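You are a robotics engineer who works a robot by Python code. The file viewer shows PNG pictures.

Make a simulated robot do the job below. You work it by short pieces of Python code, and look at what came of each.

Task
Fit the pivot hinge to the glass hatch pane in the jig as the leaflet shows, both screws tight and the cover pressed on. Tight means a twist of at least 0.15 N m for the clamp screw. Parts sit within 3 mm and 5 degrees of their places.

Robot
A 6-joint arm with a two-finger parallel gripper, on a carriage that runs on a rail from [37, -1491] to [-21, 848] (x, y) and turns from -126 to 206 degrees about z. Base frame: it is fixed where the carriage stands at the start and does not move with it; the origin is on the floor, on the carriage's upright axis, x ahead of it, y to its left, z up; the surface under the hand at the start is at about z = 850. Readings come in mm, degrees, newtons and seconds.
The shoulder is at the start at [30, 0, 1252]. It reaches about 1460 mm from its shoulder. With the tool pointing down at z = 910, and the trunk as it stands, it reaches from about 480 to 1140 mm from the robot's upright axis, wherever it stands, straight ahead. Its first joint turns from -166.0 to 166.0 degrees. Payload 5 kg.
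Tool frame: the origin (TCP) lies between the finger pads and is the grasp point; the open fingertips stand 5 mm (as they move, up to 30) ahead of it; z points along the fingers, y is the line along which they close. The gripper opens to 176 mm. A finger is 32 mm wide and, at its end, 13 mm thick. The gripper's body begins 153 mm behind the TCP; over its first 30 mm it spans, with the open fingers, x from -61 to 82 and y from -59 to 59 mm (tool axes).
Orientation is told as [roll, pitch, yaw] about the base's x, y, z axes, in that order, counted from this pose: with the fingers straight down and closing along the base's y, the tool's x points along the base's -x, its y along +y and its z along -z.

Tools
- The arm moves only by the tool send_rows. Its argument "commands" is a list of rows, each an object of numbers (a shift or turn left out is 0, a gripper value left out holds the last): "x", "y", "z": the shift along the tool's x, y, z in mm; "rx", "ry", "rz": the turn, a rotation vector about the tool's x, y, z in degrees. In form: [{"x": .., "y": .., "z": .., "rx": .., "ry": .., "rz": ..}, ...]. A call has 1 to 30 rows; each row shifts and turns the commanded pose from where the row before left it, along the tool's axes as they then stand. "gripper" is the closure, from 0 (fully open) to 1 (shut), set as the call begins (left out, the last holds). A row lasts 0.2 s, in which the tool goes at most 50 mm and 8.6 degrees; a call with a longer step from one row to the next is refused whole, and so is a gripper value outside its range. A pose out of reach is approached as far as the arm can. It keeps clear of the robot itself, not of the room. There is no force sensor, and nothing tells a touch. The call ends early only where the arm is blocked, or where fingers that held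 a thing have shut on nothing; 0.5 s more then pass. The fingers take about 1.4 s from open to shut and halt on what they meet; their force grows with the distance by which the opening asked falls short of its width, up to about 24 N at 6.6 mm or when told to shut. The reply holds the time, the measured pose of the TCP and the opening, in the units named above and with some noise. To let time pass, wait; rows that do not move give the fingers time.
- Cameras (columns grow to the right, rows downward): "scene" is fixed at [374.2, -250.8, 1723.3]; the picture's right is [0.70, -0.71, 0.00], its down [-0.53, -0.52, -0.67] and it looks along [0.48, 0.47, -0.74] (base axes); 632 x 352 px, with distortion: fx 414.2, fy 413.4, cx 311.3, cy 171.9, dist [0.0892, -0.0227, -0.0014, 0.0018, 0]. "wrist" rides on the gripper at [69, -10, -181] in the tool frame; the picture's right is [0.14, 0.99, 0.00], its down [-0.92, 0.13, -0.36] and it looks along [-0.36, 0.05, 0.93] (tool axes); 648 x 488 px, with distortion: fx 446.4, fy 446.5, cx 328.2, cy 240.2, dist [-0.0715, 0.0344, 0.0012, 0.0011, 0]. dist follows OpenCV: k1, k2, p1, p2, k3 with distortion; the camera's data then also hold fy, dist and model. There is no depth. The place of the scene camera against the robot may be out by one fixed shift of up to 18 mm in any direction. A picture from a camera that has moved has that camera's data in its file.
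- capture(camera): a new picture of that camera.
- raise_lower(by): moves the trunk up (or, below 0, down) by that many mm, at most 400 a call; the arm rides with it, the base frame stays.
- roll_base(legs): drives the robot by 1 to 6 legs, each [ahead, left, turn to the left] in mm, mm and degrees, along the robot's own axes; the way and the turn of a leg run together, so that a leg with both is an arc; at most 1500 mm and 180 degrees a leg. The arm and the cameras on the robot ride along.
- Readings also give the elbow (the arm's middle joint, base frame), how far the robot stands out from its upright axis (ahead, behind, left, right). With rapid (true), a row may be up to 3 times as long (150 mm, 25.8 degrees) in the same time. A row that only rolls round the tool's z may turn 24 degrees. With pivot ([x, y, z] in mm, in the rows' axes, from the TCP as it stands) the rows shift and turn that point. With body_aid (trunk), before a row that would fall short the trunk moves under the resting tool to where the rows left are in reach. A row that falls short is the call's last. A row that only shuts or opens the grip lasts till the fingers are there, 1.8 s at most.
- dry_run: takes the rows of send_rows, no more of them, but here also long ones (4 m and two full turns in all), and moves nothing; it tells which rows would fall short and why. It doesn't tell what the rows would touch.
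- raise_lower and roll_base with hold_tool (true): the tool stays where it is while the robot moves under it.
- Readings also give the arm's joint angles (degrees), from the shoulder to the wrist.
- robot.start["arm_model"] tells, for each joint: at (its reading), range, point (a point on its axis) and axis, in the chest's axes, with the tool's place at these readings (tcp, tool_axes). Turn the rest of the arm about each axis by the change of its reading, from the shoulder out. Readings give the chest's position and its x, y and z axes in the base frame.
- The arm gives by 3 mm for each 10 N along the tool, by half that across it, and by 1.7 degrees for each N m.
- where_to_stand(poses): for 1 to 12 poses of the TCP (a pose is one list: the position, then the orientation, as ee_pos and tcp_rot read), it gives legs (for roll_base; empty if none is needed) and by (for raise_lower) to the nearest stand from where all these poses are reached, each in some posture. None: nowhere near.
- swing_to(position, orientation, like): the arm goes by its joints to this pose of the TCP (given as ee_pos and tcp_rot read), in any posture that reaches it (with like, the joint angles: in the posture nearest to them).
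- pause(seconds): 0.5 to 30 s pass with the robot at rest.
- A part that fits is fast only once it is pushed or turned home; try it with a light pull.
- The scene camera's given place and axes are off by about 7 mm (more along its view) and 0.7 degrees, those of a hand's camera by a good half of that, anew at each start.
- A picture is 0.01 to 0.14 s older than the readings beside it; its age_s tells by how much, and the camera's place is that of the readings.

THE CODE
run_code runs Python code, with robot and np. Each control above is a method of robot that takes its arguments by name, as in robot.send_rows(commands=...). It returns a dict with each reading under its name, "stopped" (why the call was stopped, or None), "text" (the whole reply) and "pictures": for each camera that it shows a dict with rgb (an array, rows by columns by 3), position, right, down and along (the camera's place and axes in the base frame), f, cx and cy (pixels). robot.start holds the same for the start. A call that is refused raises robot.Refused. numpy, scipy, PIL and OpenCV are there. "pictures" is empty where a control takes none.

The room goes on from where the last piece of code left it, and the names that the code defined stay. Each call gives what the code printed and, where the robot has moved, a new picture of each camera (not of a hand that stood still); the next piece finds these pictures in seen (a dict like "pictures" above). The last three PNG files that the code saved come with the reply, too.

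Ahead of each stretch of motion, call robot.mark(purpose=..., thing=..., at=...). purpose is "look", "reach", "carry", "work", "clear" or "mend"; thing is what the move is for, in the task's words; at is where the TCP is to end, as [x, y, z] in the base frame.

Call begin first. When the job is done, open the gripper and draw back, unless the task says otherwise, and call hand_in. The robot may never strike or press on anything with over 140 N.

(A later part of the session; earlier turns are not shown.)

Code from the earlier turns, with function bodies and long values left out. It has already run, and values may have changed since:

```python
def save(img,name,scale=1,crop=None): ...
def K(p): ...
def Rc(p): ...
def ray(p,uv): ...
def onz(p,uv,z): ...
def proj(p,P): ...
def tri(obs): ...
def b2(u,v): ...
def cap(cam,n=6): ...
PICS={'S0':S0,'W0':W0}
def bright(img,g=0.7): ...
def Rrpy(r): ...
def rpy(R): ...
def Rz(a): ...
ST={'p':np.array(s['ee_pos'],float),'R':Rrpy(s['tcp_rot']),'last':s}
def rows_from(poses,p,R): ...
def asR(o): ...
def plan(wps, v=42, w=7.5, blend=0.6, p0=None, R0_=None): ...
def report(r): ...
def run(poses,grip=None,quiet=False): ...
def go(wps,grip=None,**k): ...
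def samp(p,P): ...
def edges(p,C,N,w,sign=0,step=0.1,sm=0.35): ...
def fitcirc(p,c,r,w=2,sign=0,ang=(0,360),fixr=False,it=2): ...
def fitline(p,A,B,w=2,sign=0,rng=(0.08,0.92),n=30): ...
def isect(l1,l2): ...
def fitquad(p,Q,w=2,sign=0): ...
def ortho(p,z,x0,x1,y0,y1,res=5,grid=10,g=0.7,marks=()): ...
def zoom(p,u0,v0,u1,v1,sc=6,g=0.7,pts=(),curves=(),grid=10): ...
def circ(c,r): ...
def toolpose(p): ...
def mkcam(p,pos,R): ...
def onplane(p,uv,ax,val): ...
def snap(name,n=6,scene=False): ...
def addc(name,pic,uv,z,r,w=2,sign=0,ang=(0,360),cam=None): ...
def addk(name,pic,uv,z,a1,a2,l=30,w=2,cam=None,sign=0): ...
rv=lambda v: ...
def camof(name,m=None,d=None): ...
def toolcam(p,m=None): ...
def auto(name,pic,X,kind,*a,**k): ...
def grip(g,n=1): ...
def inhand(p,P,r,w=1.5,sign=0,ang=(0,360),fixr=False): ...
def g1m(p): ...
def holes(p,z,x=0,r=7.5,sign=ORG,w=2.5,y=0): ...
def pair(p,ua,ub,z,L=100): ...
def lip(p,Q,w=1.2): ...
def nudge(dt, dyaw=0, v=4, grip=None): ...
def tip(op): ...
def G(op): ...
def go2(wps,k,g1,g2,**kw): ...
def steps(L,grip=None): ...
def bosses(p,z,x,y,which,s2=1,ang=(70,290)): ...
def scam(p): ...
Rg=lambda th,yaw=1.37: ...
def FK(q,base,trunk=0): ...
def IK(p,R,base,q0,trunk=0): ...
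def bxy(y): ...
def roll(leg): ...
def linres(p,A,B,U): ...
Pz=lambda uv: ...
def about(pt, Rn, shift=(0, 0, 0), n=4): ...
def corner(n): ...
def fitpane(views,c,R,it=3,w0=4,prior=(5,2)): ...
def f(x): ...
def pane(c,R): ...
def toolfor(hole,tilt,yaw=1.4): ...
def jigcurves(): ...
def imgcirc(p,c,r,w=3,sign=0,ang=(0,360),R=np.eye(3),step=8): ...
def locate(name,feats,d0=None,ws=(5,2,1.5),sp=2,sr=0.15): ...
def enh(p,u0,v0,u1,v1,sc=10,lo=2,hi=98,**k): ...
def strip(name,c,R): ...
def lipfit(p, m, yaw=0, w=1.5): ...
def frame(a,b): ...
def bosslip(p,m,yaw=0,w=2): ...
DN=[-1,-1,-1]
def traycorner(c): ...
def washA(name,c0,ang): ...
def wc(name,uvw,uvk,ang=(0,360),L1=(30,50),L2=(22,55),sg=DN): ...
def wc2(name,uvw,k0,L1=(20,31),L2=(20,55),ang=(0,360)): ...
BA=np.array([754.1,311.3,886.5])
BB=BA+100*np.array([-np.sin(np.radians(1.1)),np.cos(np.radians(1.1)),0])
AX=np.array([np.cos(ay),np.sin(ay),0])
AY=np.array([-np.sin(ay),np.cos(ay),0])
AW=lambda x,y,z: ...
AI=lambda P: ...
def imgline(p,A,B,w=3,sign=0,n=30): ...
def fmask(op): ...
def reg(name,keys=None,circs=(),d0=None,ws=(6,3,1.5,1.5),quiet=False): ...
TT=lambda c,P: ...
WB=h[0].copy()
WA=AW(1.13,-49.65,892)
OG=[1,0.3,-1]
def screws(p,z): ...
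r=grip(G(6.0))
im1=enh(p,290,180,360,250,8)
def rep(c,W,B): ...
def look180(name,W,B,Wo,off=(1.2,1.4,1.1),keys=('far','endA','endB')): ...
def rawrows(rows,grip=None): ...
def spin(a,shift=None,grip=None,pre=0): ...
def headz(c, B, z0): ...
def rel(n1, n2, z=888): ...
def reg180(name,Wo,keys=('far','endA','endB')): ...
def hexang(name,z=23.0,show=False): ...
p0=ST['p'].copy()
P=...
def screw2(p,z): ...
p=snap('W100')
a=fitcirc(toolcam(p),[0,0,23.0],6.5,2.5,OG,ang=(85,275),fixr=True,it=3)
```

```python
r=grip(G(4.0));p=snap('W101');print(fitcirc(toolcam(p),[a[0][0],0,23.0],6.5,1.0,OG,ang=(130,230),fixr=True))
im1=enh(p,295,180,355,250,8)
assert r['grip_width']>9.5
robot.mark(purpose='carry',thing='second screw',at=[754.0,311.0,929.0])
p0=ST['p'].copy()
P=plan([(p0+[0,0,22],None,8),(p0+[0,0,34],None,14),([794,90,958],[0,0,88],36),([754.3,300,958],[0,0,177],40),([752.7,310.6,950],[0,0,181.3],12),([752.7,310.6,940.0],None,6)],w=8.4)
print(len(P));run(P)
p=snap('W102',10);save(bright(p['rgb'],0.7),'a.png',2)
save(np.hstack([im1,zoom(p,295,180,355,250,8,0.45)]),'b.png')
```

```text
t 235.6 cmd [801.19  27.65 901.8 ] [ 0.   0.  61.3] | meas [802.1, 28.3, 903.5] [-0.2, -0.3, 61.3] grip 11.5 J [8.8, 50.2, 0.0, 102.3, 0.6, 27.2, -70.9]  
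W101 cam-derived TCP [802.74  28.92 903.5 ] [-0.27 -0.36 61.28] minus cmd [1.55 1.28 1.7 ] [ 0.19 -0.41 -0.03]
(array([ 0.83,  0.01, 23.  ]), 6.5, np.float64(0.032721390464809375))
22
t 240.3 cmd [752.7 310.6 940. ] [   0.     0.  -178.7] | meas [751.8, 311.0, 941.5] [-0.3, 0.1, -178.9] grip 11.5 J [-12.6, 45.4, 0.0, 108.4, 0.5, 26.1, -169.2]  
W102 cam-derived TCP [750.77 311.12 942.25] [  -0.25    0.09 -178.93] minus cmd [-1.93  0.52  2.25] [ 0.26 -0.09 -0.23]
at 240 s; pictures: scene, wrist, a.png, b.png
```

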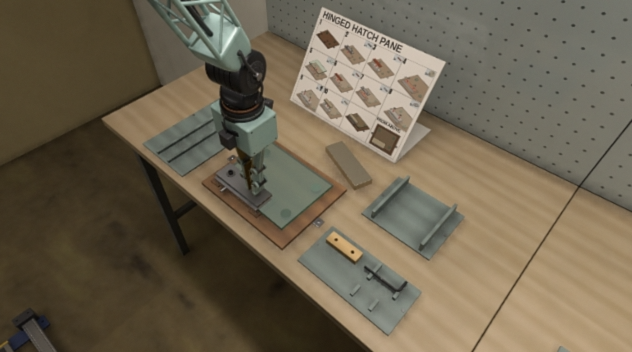

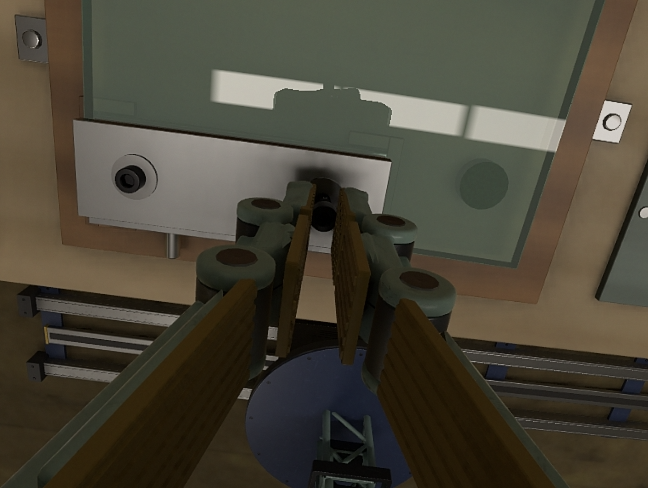

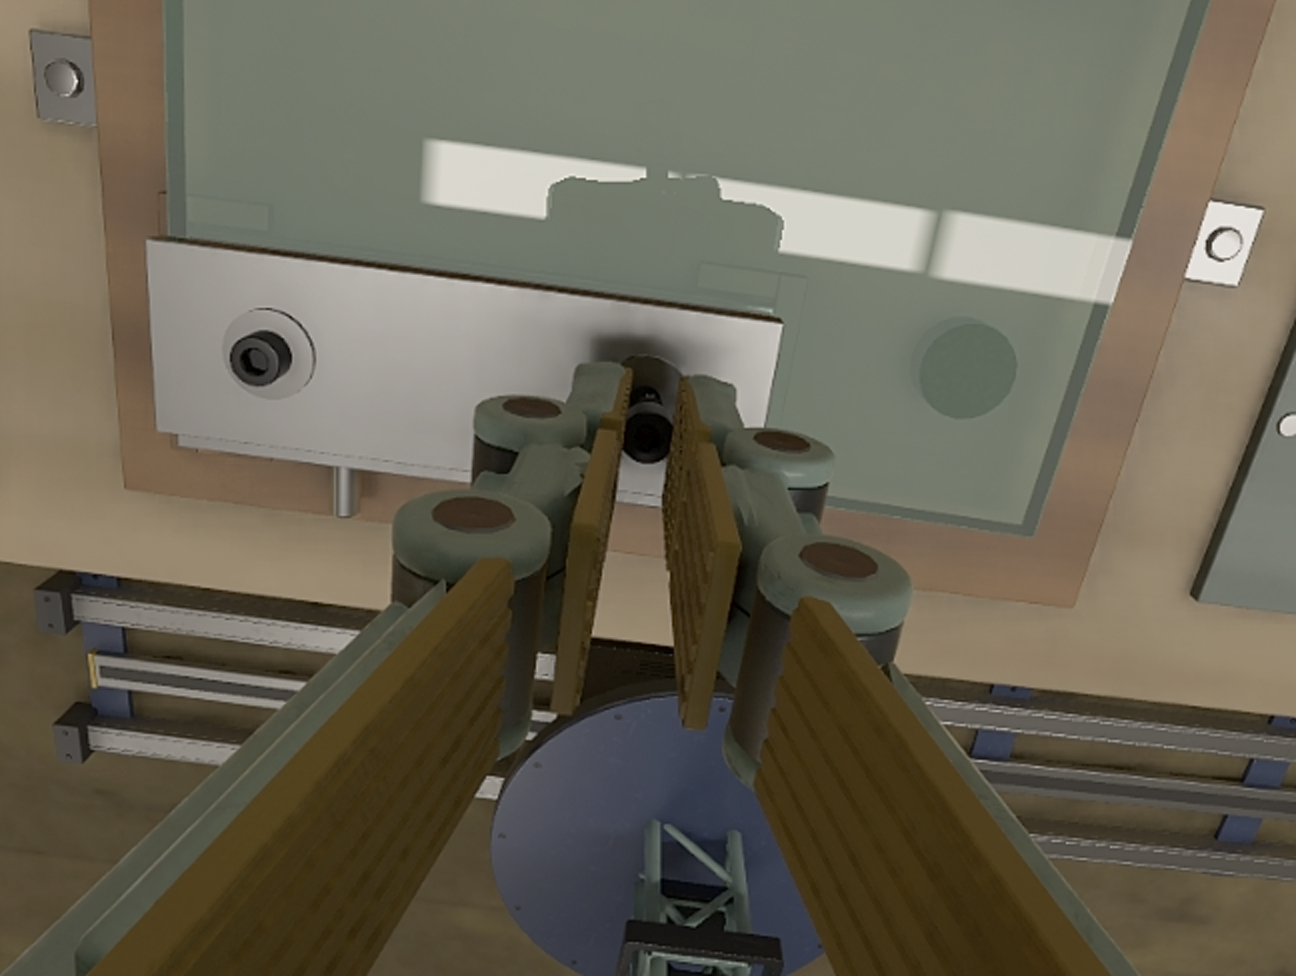

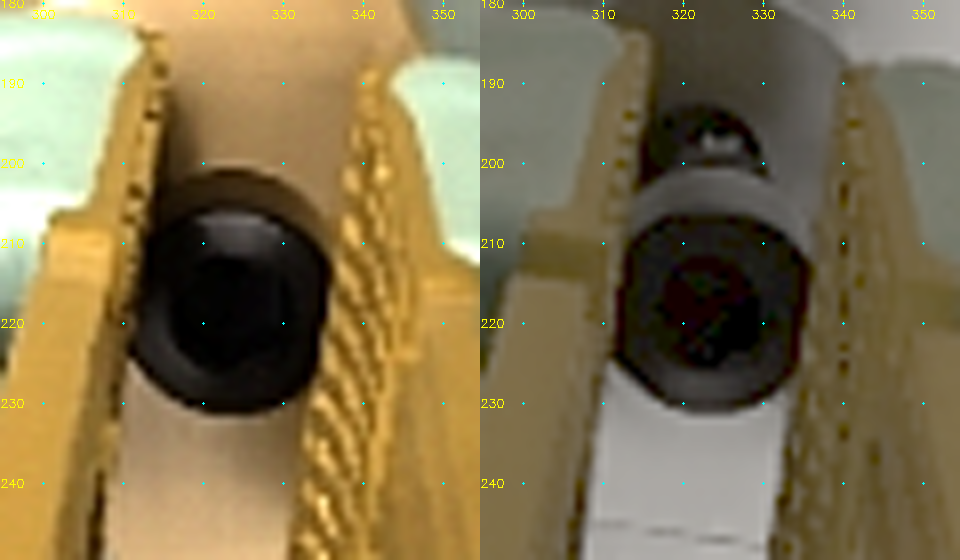

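```python
def regA(name,show=False):
    p=PICS[name];c0=camof(name,None,np.zeros(6))
    # bright top edge of the plate's far side gives the start
    P=np.linspace(AW(25.7,-25,890),AW(25.7,75,890),25);E,m=edges(c0,P,np.tile(AX,(25,1)),5,DN);dx=-np.median((E-P)@AX)
    P=np.linspace(AW(-15,81.65,890),AW(20,81.65,890),15);E,m=edges(c0,P,np.tile(AY,(15,1)),3,[-1,-1,-2]);dy=-np.median((E-P)@AY)
    c=reg(name,['far','endA','endB'],d0=[dx,dy,0,0,0,0],ws=(1.8,1.5,1.2,1.2));rep(c,WA,BA);return c
c=regA('W102')
print('washer B',AI(fitcirc(c,WB,12,0.8,0,ang=(60,220),fixr=True)[0]),AI(WB))
hA=fitcirc(c,WA,4.2,1,1,ang=(-60,45),fixr=True);print('washer A hole',AI(hA[0]),TT(c,hA[0]))
save(np.hstack([zoom(c,295,170,355,245,8,0.45,curves=[circ(WA,4.2),circ(WA,12)]),zoom(c,100,140,170,215,8,0.6,curves=[circ(WB,12),circ([*BB[:2],900],6.5),circ([*BB[:2],892],6.5)]),zoom(c,100,140,170,215,8,0.6)]),'a.png')
```

```text
W102 d [ 2.43 -1.15  0.42 -0.    0.02 -0.07] tcp [753.2  309.96 942.67] [  -0.25    0.08 -179.  ] minus cmd [ 0.5  -0.64  2.67]
  res [('far', 30, 0.0, 0.01), ('endA', 15, 0.01, 0.09), ('endB', 30, 0.01, 0.11)]
washer hole, tool [ 1.98 -1.45 50.68] bore, tool [ 0.85 -1.07 56.17]
washer B [ -0.03  49.54 892.  ] [ -0.41  49.78 892.  ]
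washer A hole [  0.95 -49.86 892.  ] [ 1.8  -1.24 50.68]
at 240 s; pictures: a.png
```

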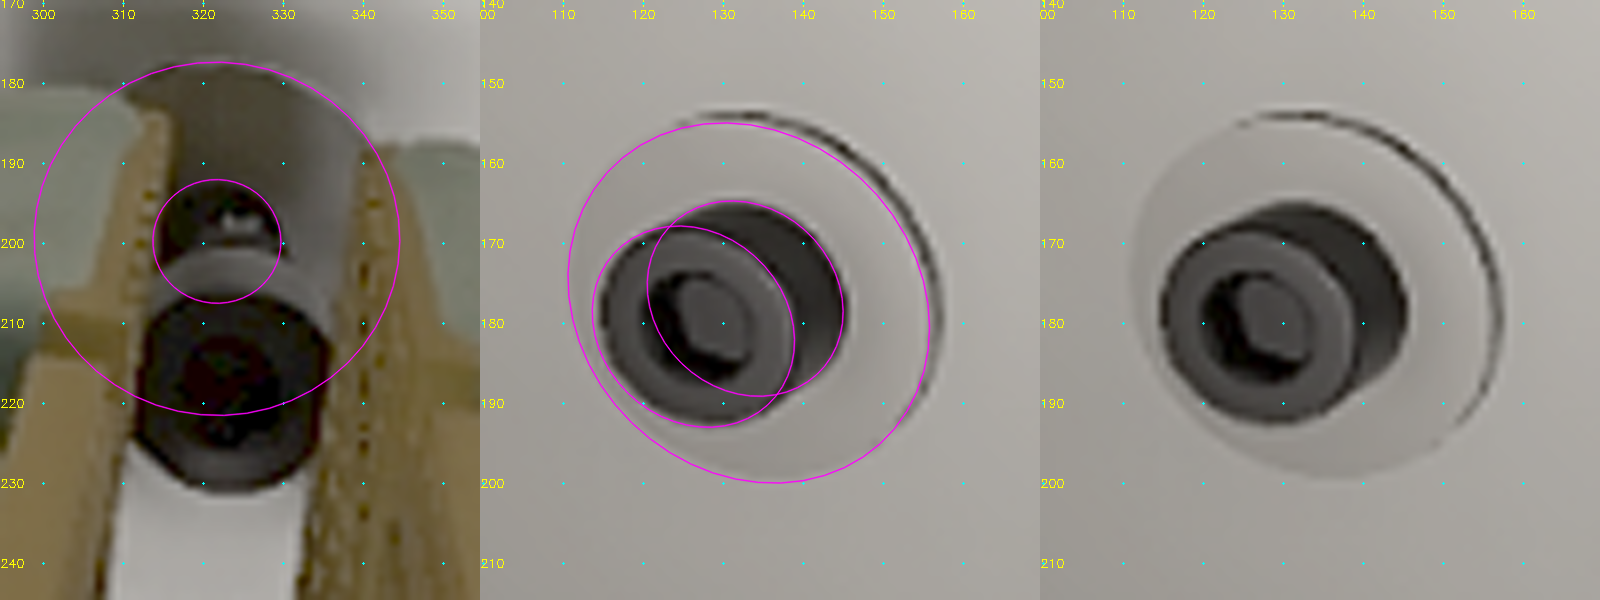

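```python
steps([[0.35,-0.7,1.5],[0,0,1.5],[0,0,1.5],[0,0,1.5]])
p=snap('W103',10);c=regA('W103')
print('washer A rim',TT(c,fitcirc(c,WA,12,1.5,1,ang=(-30,25),fixr=True)[0]))
save(np.hstack([zoom(c,295,170,355,245,10,0.45,curves=[circ(WA,12)]),zoom(c,295,170,355,245,10,0.45)]),'a.png')
```

```text
t 241.5 cmd [753.03 311.31 934.  ] [   0.     0.  -178.7] | meas [751.8, 312.1, 935.5] [-0.2, 0.1, -178.3] grip 11.5 J [-12.7, 45.9, 0.0, 108.3, 0.3, 25.6, -169.5]  
W103 cam-derived TCP [750.92 313.42 935.22] [  -0.18    0.04 -178.38] minus cmd [-2.12  2.11  1.22] [ 0.19 -0.04  0.32]
W103 d [ 3.02 -2.46  0.61 -0.02  0.02 -0.12] tcp [753.94 310.96 935.83] [  -0.17    0.02 -178.49] minus cmd [ 0.91 -0.35  1.83]
  res [('far', 30, 0.0, 0.0), ('endA', 13, 0.02, 0.08), ('endB', 30, -0.0, 0.1)]
washer hole, tool [ 1.29 -0.55 43.83] bore, tool [ 0.15 -0.19 49.33]
washer A rim [ 1.2   0.21 43.83]
at 241 s; pictures: scene, wrist, a.png
```

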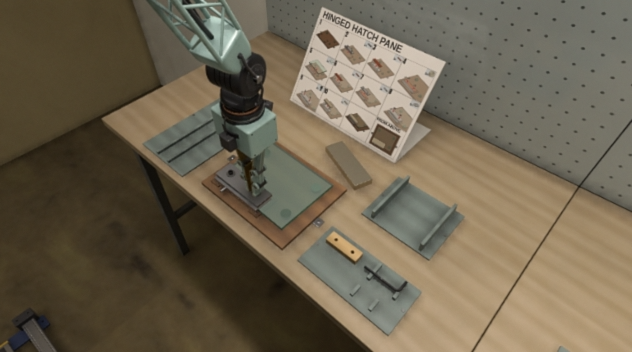

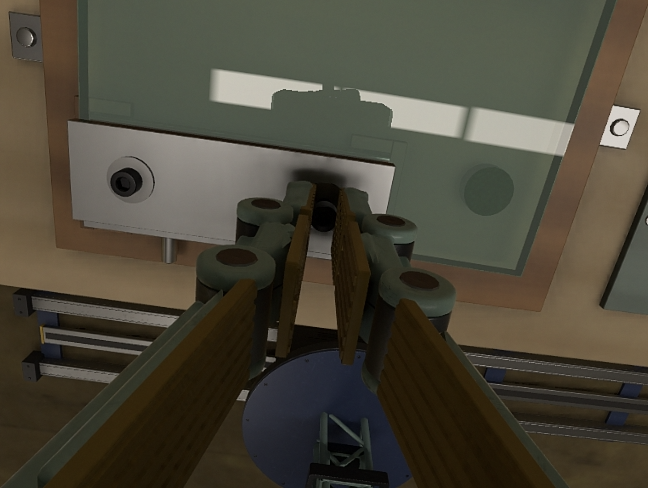

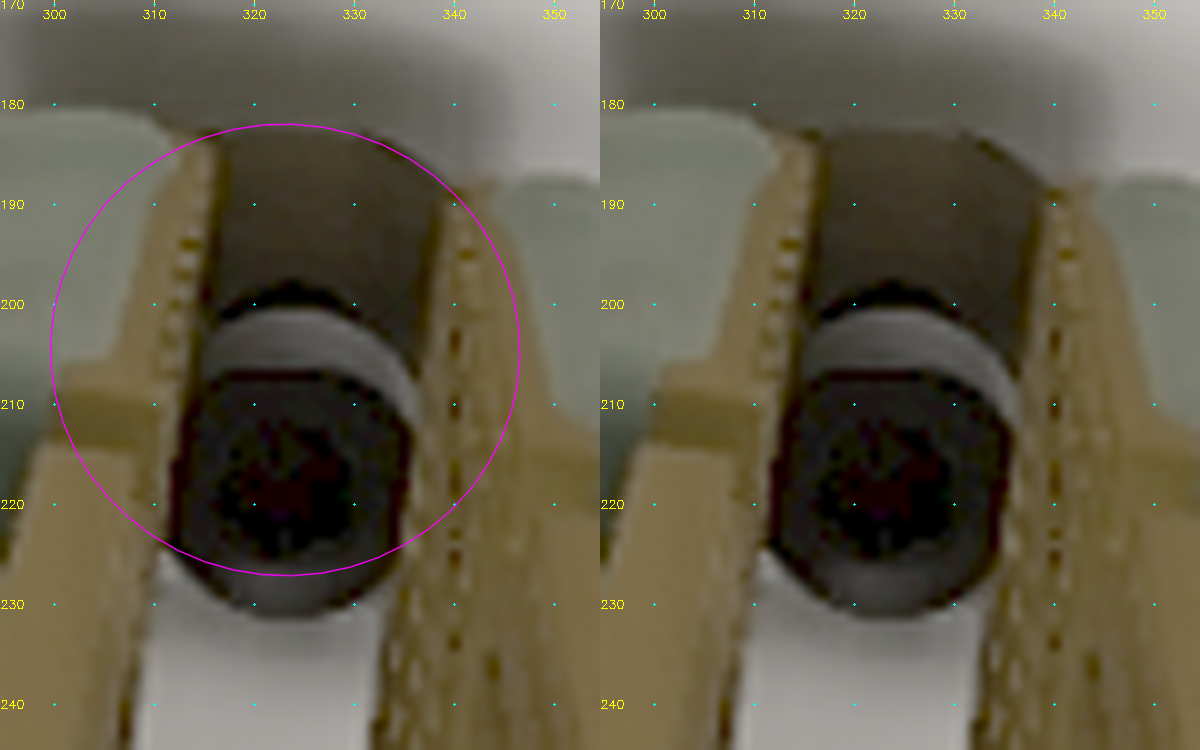

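```python
steps([[-0.75,-0.05,1.0],[0,0,1.5],[0,0,2],[0,0,2],[0,0,2]])
p=snap('W104',10);c=regA('W104')
print('washer A rim',TT(c,fitcirc(c,WA,12,1.5,1,ang=(-30,25),fixr=True)[0]))
save(np.hstack([zoom(c,295,170,355,245,10,0.45,curves=[circ(WA,12)]),zoom(c,295,170,355,245,10,0.45)]),'a.png')
```

```text
t 242.7 cmd [752.28 311.34 925.5 ] [   0.     0.  -178.7] | meas [752.9, 310.6, 931.2] [-0.2, 0.2, -178.3] grip 11.5 J [-12.7, 46.3, 0.0, 108.2, 0.4, 25.3, -169.7]  
W104 cam-derived TCP [751.2  310.21 930.25] [  -0.08    0.03 -178.31] minus cmd [-1.08 -1.13  4.75] [ 0.08 -0.03  0.39]
W104 d [ 2.7   1.    0.05 -0.01  0.03 -0.16] tcp [753.9  311.21 930.3 ] [  -0.07    0.   -178.47] minus cmd [ 1.62 -0.13  4.8 ]
  res [('far', 30, -0.01, 0.01), ('endB', 30, -0.0, 0.1)]
washer hole, tool [ 1.33 -0.38 38.3 ] bore, tool [ 0.2  -0.03 43.8 ]
washer A rim [ 1.03 -0.85 38.3 ]
at 243 s; pictures: scene, wrist, a.png
```

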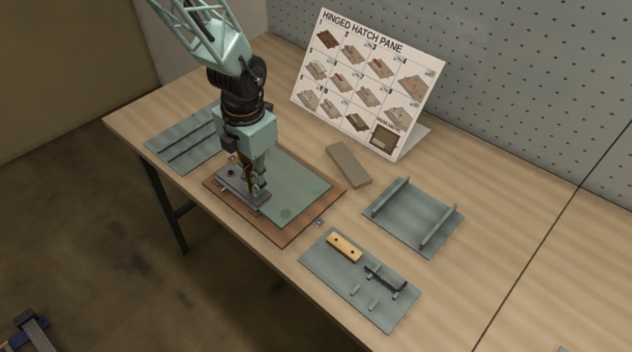

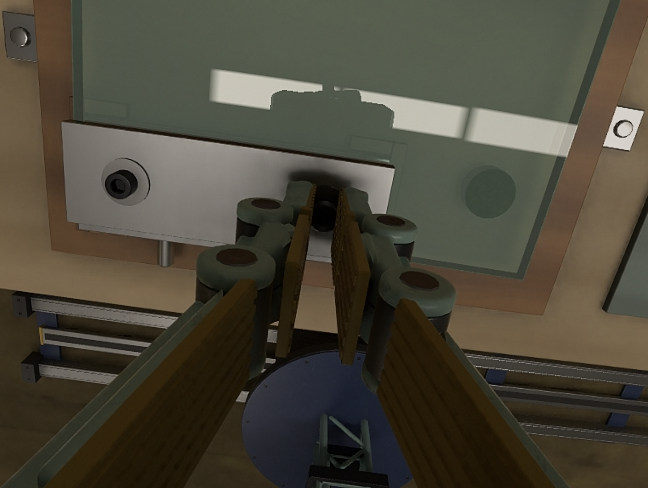

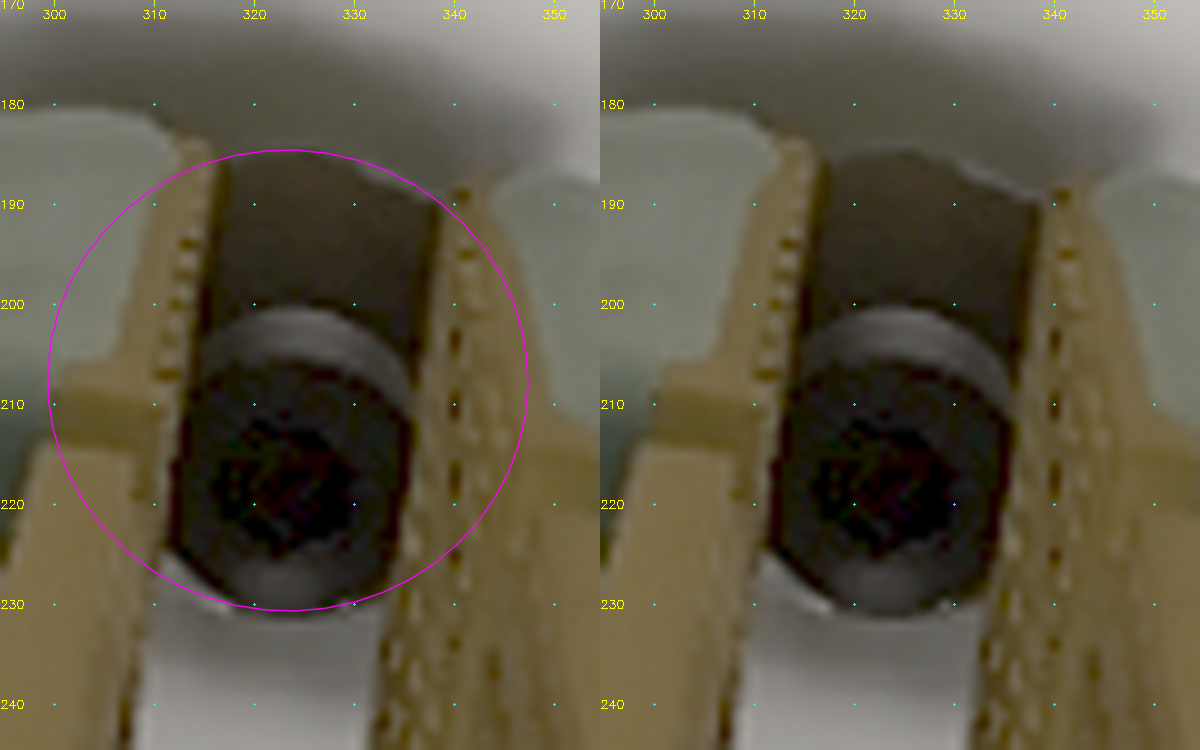

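```python
robot.mark(purpose='work',thing='second screw',at=[754.0,311.0,924.0])
spin(336,shift=[0.7,-0.1,0])
p=snap('W105',8)
try: c=regA('W105')
except Exception as e: print(e)
save(zoom(p,0,0,648,488,2,0.7,grid=0),'a.png')
```

```text
t 247.1 cmd [752.98 311.24 925.5 ] [   0.     0.  -154.7] | meas [752.9, 311.1, 929.3] [0.2, 0.2, -154.8] grip 11.5 J [-12.8, 46.4, 0.0, 108.2, -0.3, 25.2, 167.4]  
W105 cam-derived TCP [752.15 310.55 929.94] [   0.14   -0.02 -154.69] minus cmd [-0.84 -0.69  4.44] [-0.13 -0.04  0.01]
W105 d [ 2.03 -0.17 -0.06 -0.02  0.01 -0.16] tcp [754.18 310.38 929.88] [   0.15   -0.03 -154.85] minus cmd [ 1.19 -0.86  4.38]
  res [('far', 30, 0.0, 0.05), ('endA', 3, 0.01, 0.01), ('endB', 30, -0.0, 0.05)]
washer hole, tool [ 1.52 -0.82 37.88] bore, tool [ 0.35 -0.98 43.38]
at 247 s; pictures: scene, wrist, a.png
```

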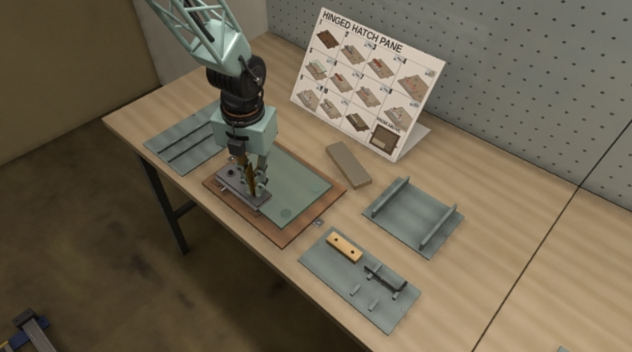

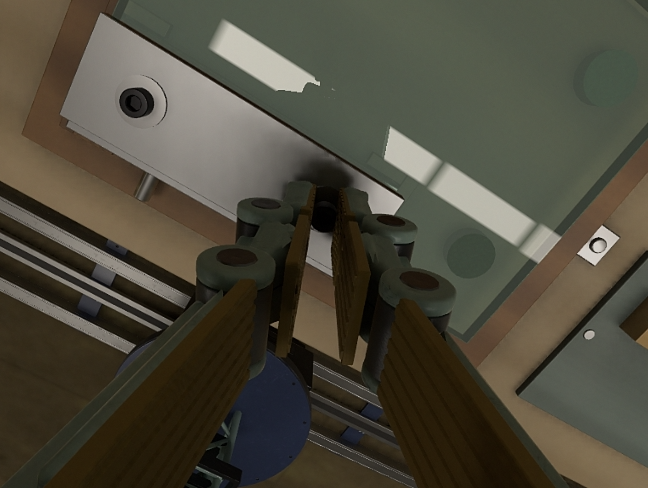

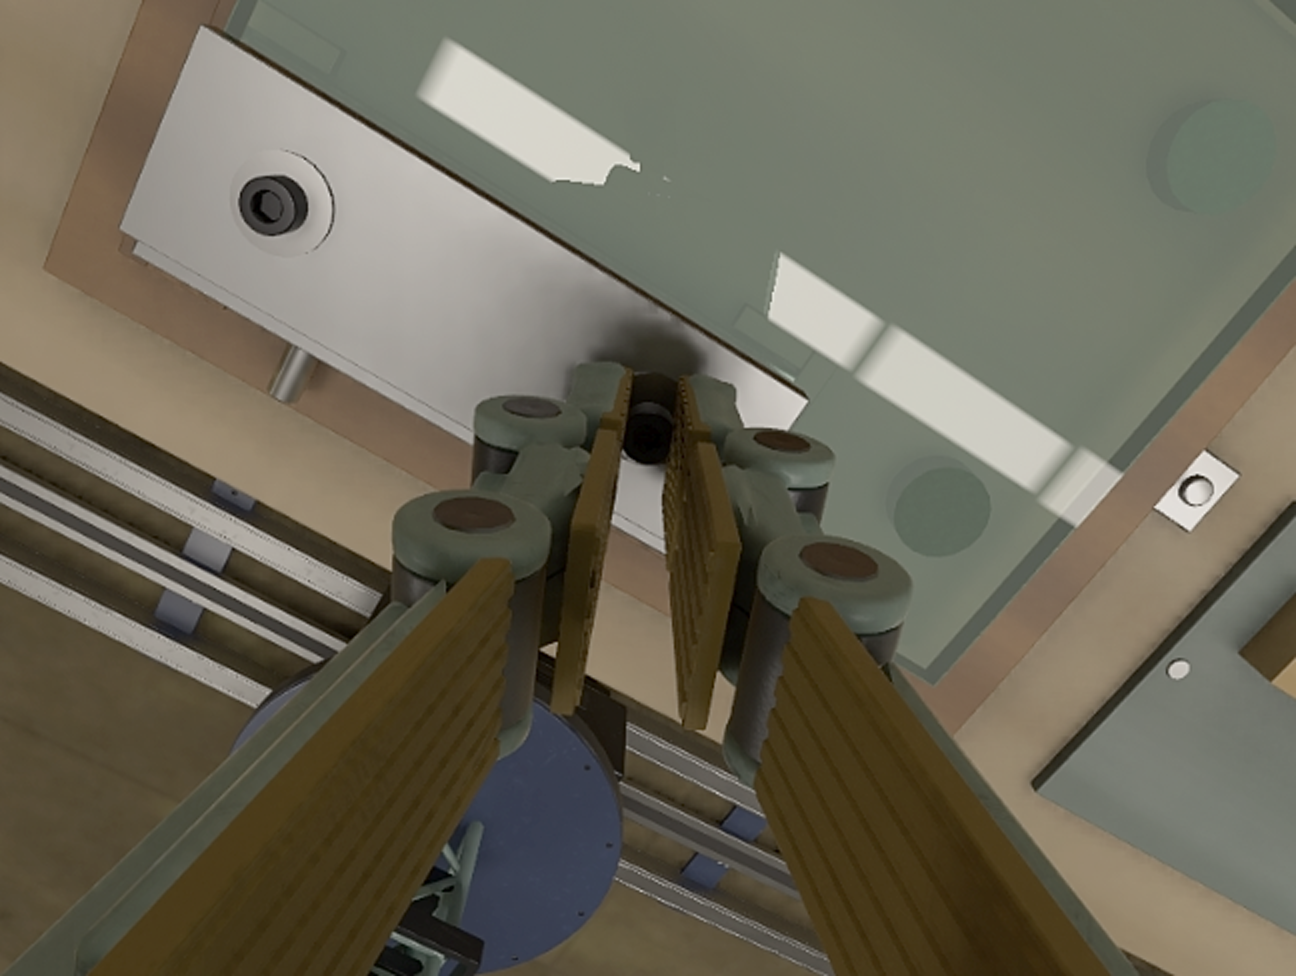

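```python
spin(-300,grip=G(24),pre=1)
p=snap('W106',10)
save(zoom(p,0,0,648,488,2,0.7,grid=0),'b.png')
c=regA('W106');print(headz(c,BA,905))
save(np.hstack([zoom(c,290,175,360,250,9,0.45,curves=[circ(WA,12),circ([*BA[:2],905.1],6.5)]),zoom(c,290,175,360,250,9,0.45)]),'a.png')
```

```text
t 251.4 cmd [752.98 311.24 925.5 ] [  0.    0.  145.3] | meas [753.1, 311.7, 925.9] [-0.1, -0.1, 145.9] grip 24.0 J [-12.7, 46.7, 0.0, 108.1, 0.2, 25.2, -133.7]  
W106 cam-derived TCP [752.   312.27 924.11] [ -0.1   -0.18 145.9 ] minus cmd [-0.99  1.02 -1.39] [0.19 0.09 0.6 ]
W106 d [ 2.19  0.4  -0.06 -0.01 -0.01 -0.07] tcp [754.18 312.66 924.04] [ -0.1   -0.17 145.83] minus cmd [ 1.2   1.42 -1.46]
  res [('far', 22, 0.0, 0.01), ('endB', 21, -0.01, 0.01)]
washer hole, tool [ 1.52  0.29 32.04] bore, tool [ 0.81  1.24 37.54]
[905.3 905.8]
at 251 s; pictures: scene, wrist, b.png, a.png
```

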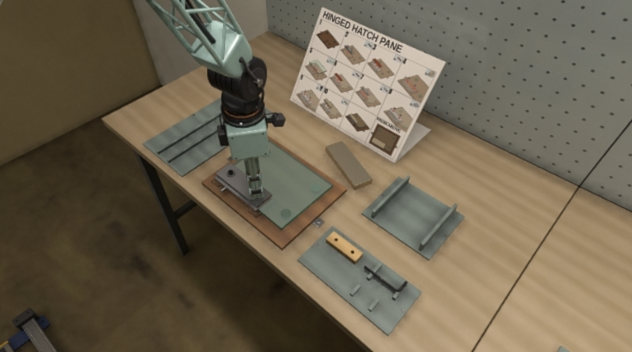

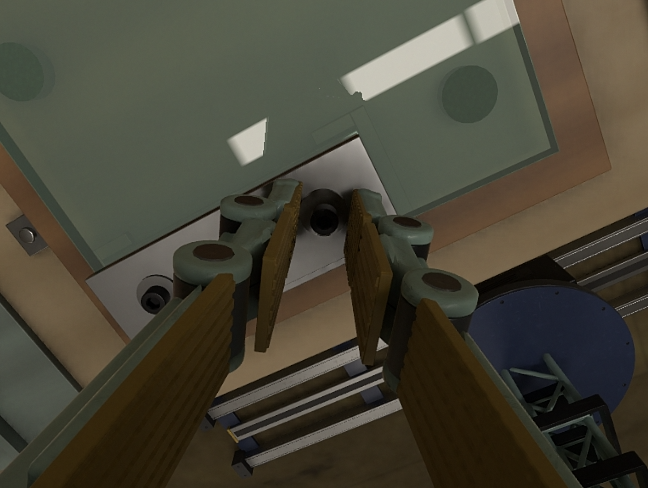

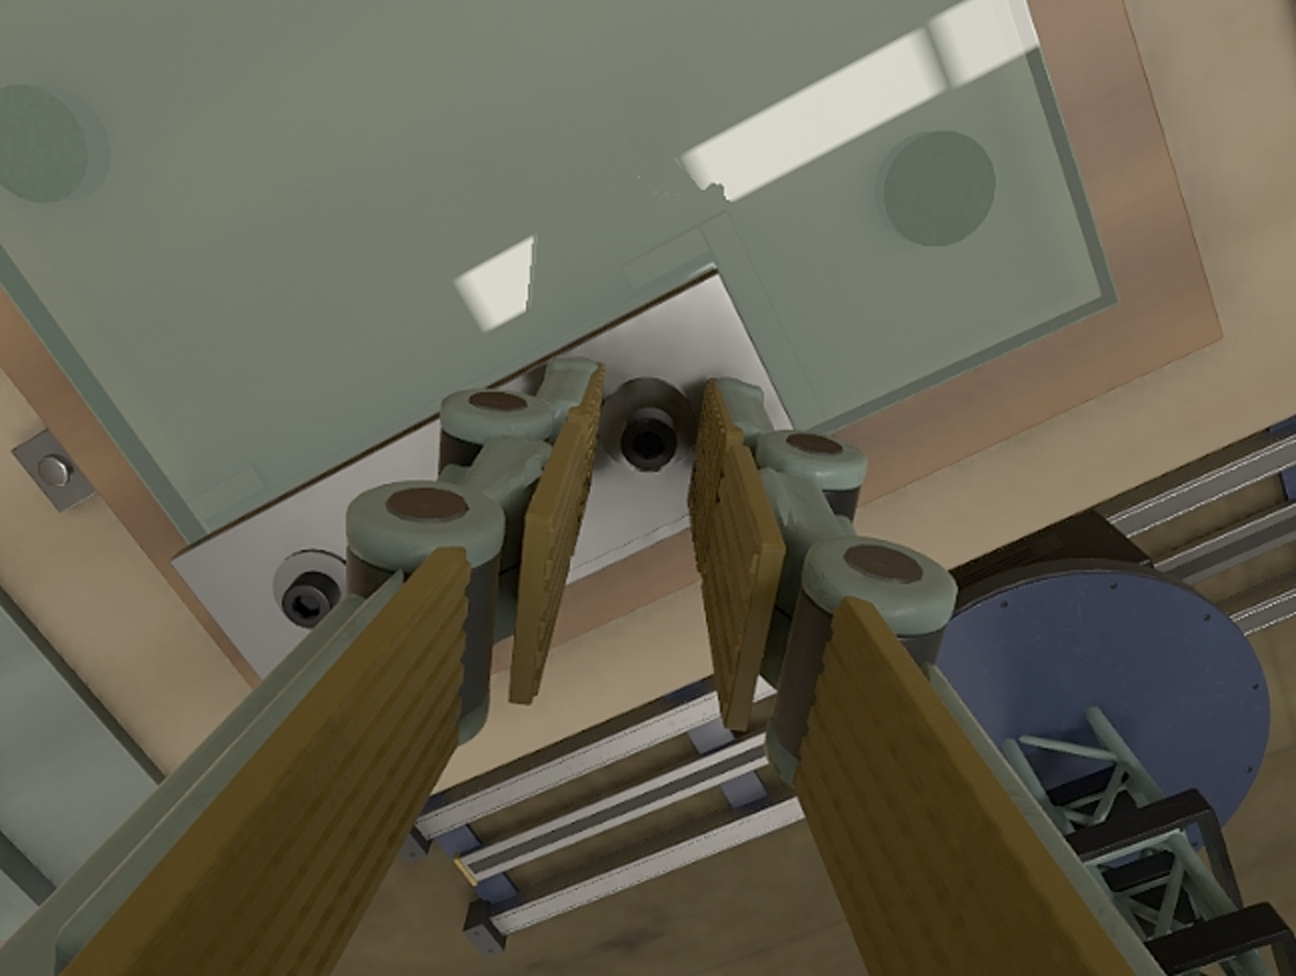

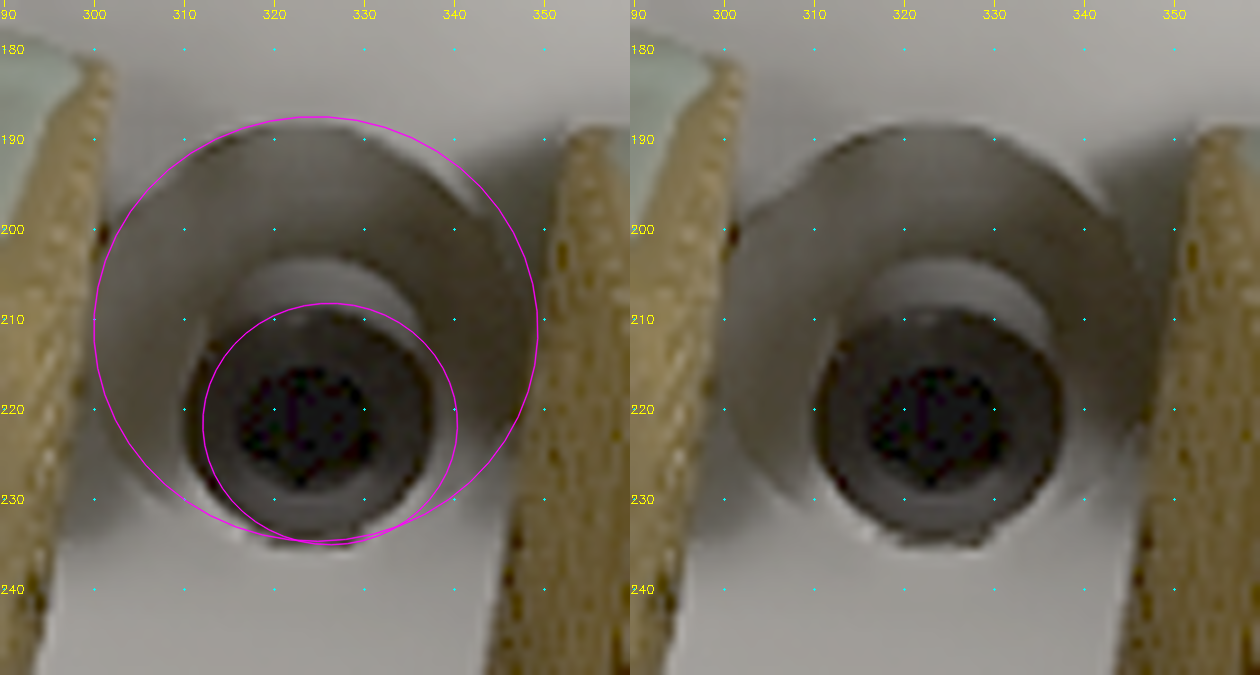

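```python
def regA(name,quiet=False):
    d=np.zeros(6)
    for it in range(4):
        c0=camof(name,None,d);M=fmask(PICS[name]['grip'])
        def off(a,b,n,w,sg):
            P=np.linspace(AW(*a,890),AW(*b,890),25);U=np.round(proj(c0,P)).astype(int);P=P[M[np.clip(U[:,1],0,487),np.clip(U[:,0],0,647)]==0]
            if len(P)<2: return None
            E,m=edges(c0,P,np.tile(n,(len(P),1)),w,sg);return np.median((E-P)@n)
        ex=off((25.7,-80),(25.7,80),AX,5,DN);eb=off((-15,81.65),(24,81.65),AY,3,[-1,-1,-2]);ea=off((-15,-82.3),(25,-82.3),-AY,3,[-1,-1,-2])
        d[0]-=ex
        if ea is None: d[1]-=eb
        else: d[1]-=(eb*0.2-ea*0.8);d[2]-=(ea+eb)/164*(c0['position'][2]-890)
    c=reg(name,['far','endA','endB'],d0=d,ws=(1.5,1.2,1.2),quiet=quiet);return c
for n in ('W104','W105','W106'): c=regA(n);print(TT(c,BA))
print(headz(c,BA,905))
for i,(n,z) in enumerate((('W107',904.0),('W108',903.0))):
    spin(300,shift=[0,0,-0.7],grip=G(4),pre=1)
    spin(-300,grip=G(24),pre=1)
    snap(n,10);c=regA(n);print(TT(c,BA),headz(c,BA,z))
save(np.hstack([zoom(c,290,175,360,250,9,0.45,curves=[circ(WA,12),circ([*BA[:2],z],6.5)]),zoom(c,290,175,360,250,9,0.45)]),'a.png')
```

```text
W104 d [ 2.97  0.17  1.46  0.    0.02 -0.16] tcp [754.17 310.38 931.71] [  -0.08    0.   -178.47] minus cmd [ 1.89 -0.96  6.21]
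  res [('far', 30, 0.0, 0.0), ('endA', 12, -0.01, 0.02), ('endB', 30, -0.0, 0.1)]
[-0.05 -0.85 45.21]
W105 d [ 2.04 -0.18 -0.04 -0.02  0.01 -0.16] tcp [754.18 310.37 929.9 ] [   0.15   -0.03 -154.85] minus cmd [ 1.2  -0.87  4.4 ]
  res [('far', 30, 0.01, 0.01), ('endA', 3, 0.01, 0.01), ('endB', 30, -0.0, 0.05)]
[ 0.35 -0.99 43.4 ]
W106 d [ 2.67 -1.87  2.78  0.03 -0.01 -0.07] tcp [754.67 310.39 926.89] [ -0.13  -0.19 145.83] minus cmd [ 1.69 -0.85  1.39]
  res [('far', 23, 0.01, 0.01), ('endA', 15, -0.0, 0.0), ('endB', 21, 0.0, 0.0)]
[-0.85 -0.34 40.39]
[903.4 904.6]
t 256.2 cmd [752.98 311.24 924.8 ] [   0.     0.  -154.7] | meas [753.0, 311.0, 925.2] [0.2, 0.3, -154.3] grip 13.3 J [-12.8, 46.6, 0.0, 108.3, -0.3, 24.7, 167.0]  
t 261.2 cmd [752.98 311.24 924.8 ] [  0.    0.  145.3] | meas [753.2, 310.6, 926.3] [0.1, 0.0, 145.6] grip 23.9 J [-12.8, 46.7, 0.0, 108.0, -0.3, 25.4, -132.9]  
W107 cam-derived TCP [751.26 311.44 926.23] [  0.22  -0.07 145.61] minus cmd [-1.72  0.2   1.43] [-0.14  0.19  0.31]
W107 d [ 3.23 -1.79  1.59  0.01 -0.01 -0.1 ] tcp [754.49 309.66 927.82] [  0.21  -0.07 145.51] minus cmd [ 1.5  -1.58  3.02]
  res [('far', 23, 0.0, 0.1), ('endA', 15, 0.01, 0.01), ('endB', 21, -0.0, 0.0)]
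[-1.2  -1.28 41.31] [902.3 904.5]
t 265.8 cmd [752.98 311.24 924.1 ] [   0.     0.  -154.7] | meas [753.4, 310.7, 926.7] [0.2, 0.5, -154.6] grip 11.6 J [-12.7, 46.5, 0.0, 108.4, -0.1, 24.7, 167.2]  
t 270.3 cmd [752.98 311.24 924.1 ] [  0.    0.  145.3] | meas [753.6, 310.8, 922.9] [-0.2, 0.0, 145.8] grip 24.0 J [-12.7, 46.7, 0.0, 108.2, 0.2, 24.9, -133.7]  
W108 cam-derived TCP [753.22 312.21 923.82] [ -0.04  -0.1  145.86] minus cmd [ 0.24  0.97 -0.28] [0.09 0.06 0.56]
W108 d [ 1.41 -2.43  2.44  0.   -0.01 -0.16] tcp [754.63 309.79 926.26] [ -0.05  -0.09 145.7 ] minus cmd [ 1.65 -1.45  2.16]
  res [('far', 23, 0.0, 0.09), ('endA', 15, -0.0, 0.0), ('endB', 21, -0.02, 0.02)]
[-1.22 -0.92 39.76] [901.2 905.5]
at 270 s; pictures: scene, wrist, a.png
```

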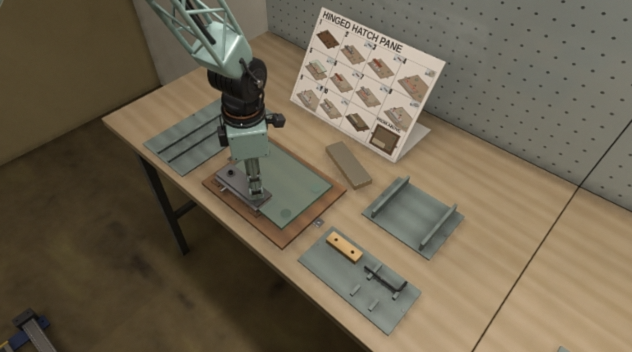

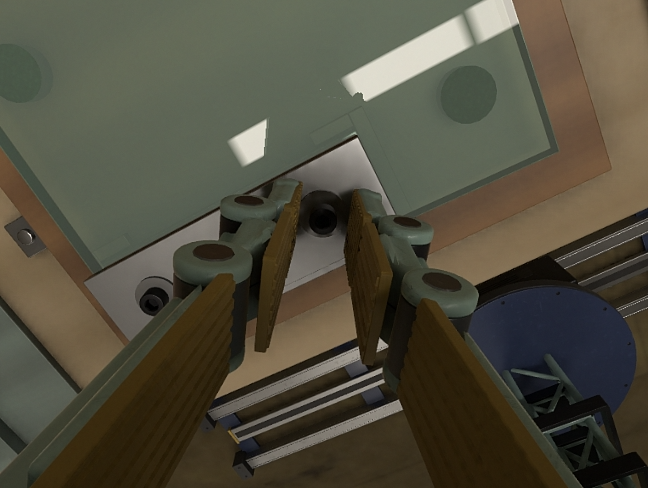

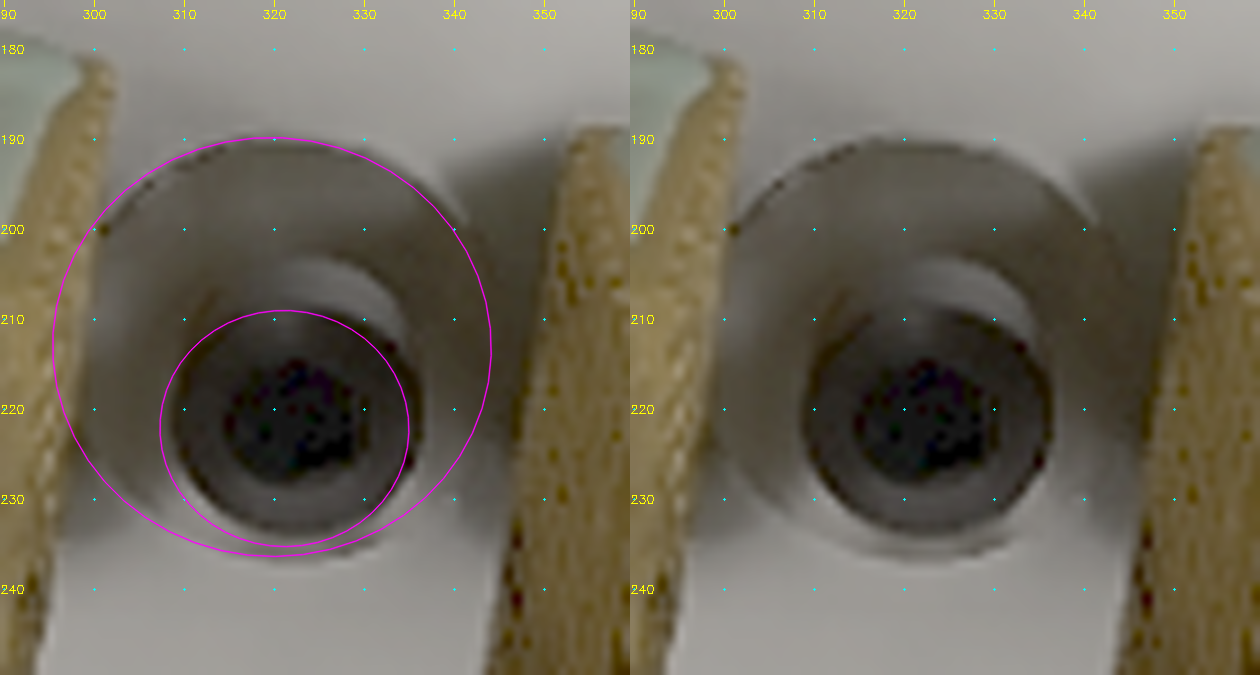

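```python
for i,(n,z) in enumerate((('W109',900.5),('W110',899.5))):
    spin(300,shift=[-0.15,0.15,-0.6],grip=G(4),pre=1)
    spin(-300,grip=G(24),pre=1)
    snap(n,14);c=regA(n,True);print(TT(c,BA),headz(c,BA,z))
ims=[hexang(n) for n in ('W106','W107','W108','W109','W110')]
save(np.hstack(ims),'b.png')
save(np.hstack([zoom(c,290,175,360,250,9,0.45,curves=[circ(WA,12),circ([*BA[:2],z],6.5)]),zoom(c,290,175,360,250,9,0.45)]),'a.png')
```

```text
t 275.1 cmd [752.83 311.39 923.5 ] [   0.     0.  -154.7] | meas [755.2, 312.1, 924.7] [0.5, -0.2, -154.3] grip 12.7 J [-12.9, 46.9, 0.0, 108.0, -0.9, 25.1, 167.7]  
t 279.4 cmd [752.83 311.39 923.5 ] [  0.    0.  145.3] | meas [753.3, 312.7, 923.9] [-0.2, -0.1, 146.0] grip 24.1 J [-12.7, 46.8, 0.0, 108.1, 0.4, 25.0, -134.0]  
W109 cam-derived TCP [752.34 312.16 924.92] [ -0.17  -0.21 145.93] minus cmd [-0.49  0.77  1.42] [0.26 0.07 0.63]
[-0.66 -0.5  39.32] [899.5 900.6]
t 284.1 cmd [752.68 311.54 922.9 ] [   0.     0.  -154.7] | meas [753.3, 312.0, 924.8] [0.3, 0.3, -154.8] grip 11.7 J [-12.8, 46.6, 0.0, 108.4, -0.5, 24.6, 167.7]  
t 288.4 cmd [752.68 311.54 922.9 ] [  0.    0.  145.3] | meas [752.3, 310.8, 925.0] [-0.3, 0.0, 145.9] grip 24.1 J [-12.7, 46.7, 0.0, 108.3, 0.4, 24.7, -134.0]  
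W110 cam-derived TCP [751.65 311.2  923.35] [ -0.29  -0.08 145.97] minus cmd [-1.03 -0.34  0.45] [ 0.28 -0.1   0.67]
[-0.66 -0.74 39.28] [898.5 899.5]
W106 centre [-1.   0.3] flat at 22 amp 0.014 others [0.02 0.02 0.03 0.01] yaw 145.3
W107 centre [-0.6 -0.6] flat at 21 amp 0.029 others [0.02 0.03 0.01 0.01] yaw 145.3
W108 centre [-0.8 -0.8] flat at 21 amp 0.016 others [0.03 0.03 0.02 0.02] yaw 145.3
W109 centre [ 0.  -0.1] flat at 18 amp 0.047 others [0.   0.02 0.01 0.01] yaw 145.3
W110 centre [ 0.4 -0.3] flat at 22 amp 0.041 others [0.04 0.04 0.01 0.01] yaw 145.3
at 288 s; pictures: scene, wrist, b.png, a.png
```

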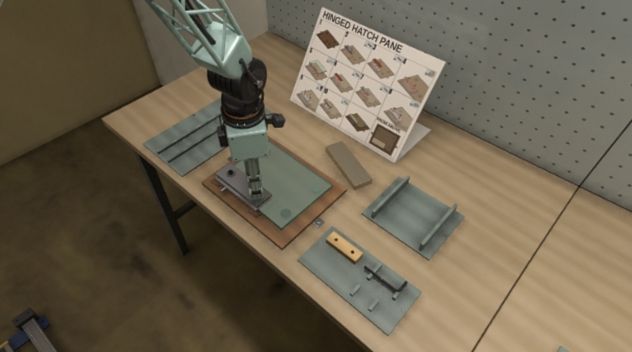

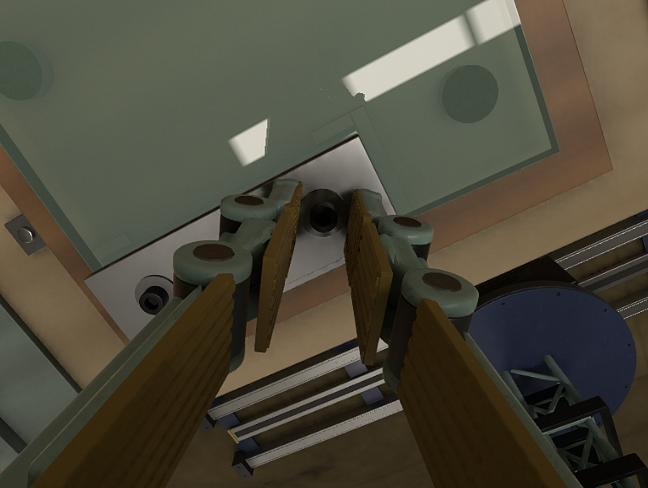

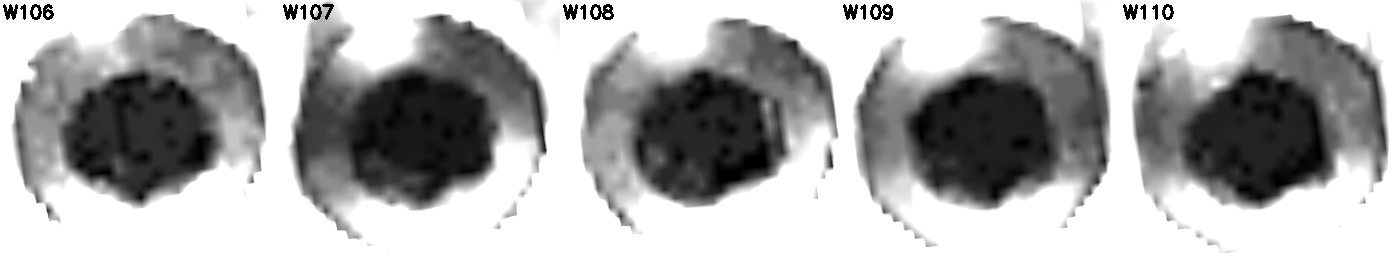

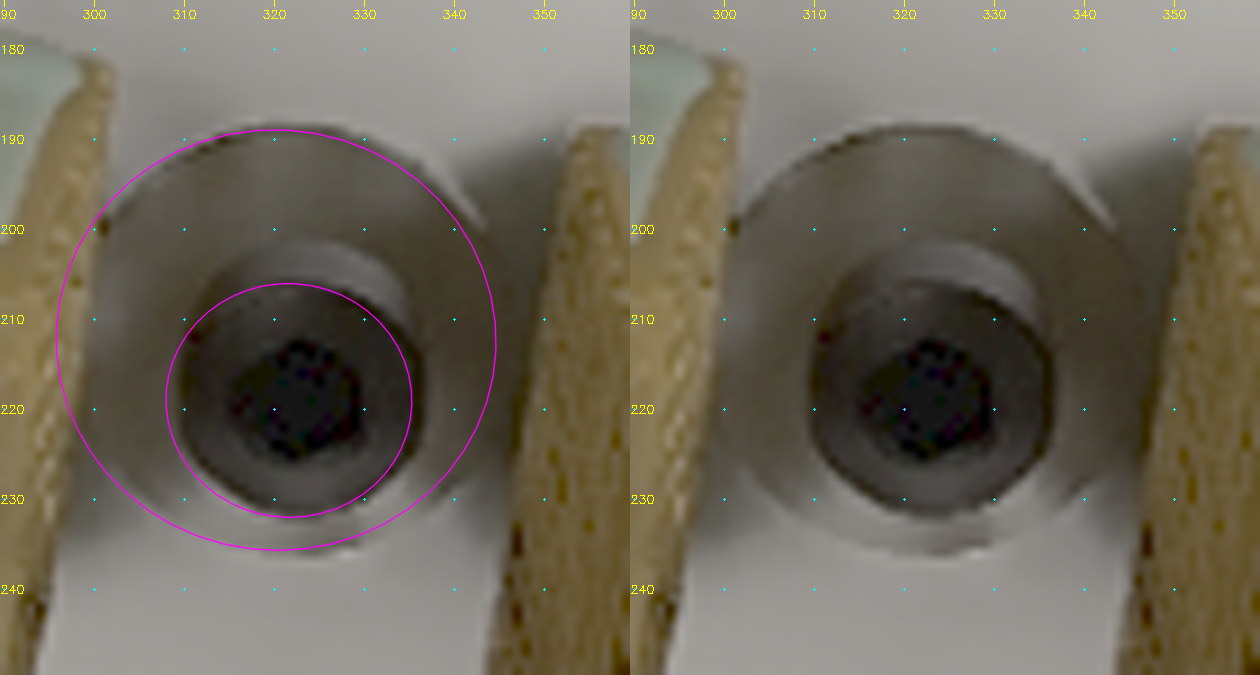

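```python
rawrows([{'x':0.}]+[{'rz':float(a)} for a in [23]*10+[16,10,7,4,2,1,0,0]],grip=G(3));snap('U0',30)
save(np.hstack([hexang('W110'),hexang('U0')]),'a.png',2)
```

```text
t 293.4 cmd [752.68 311.54 922.9 ] [   0.     0.  -124.7] | meas [753.1, 310.0, 923.6] [0.5, 0.8, -124.0] grip 11.7 J [-12.6, 46.6, 0.0, 108.8, 0.7, 23.7, 135.7]  
U0 cam-derived TCP [752.61 311.13 924.59] [   0.43    0.84 -124.13] minus cmd [-0.08 -0.41  1.69] [ 0.44 -0.83  0.57]
W110 centre [ 0.4 -0.3] flat at 22 amp 0.041 others [0.04 0.04 0.01 0.01] yaw 145.3
U0 centre [ 0.4 -0.2] flat at 53 amp 0.008 others [0.07 0.06 0.04 0.03] yaw -124.7
at 293 s; pictures: scene, wrist, a.png
```

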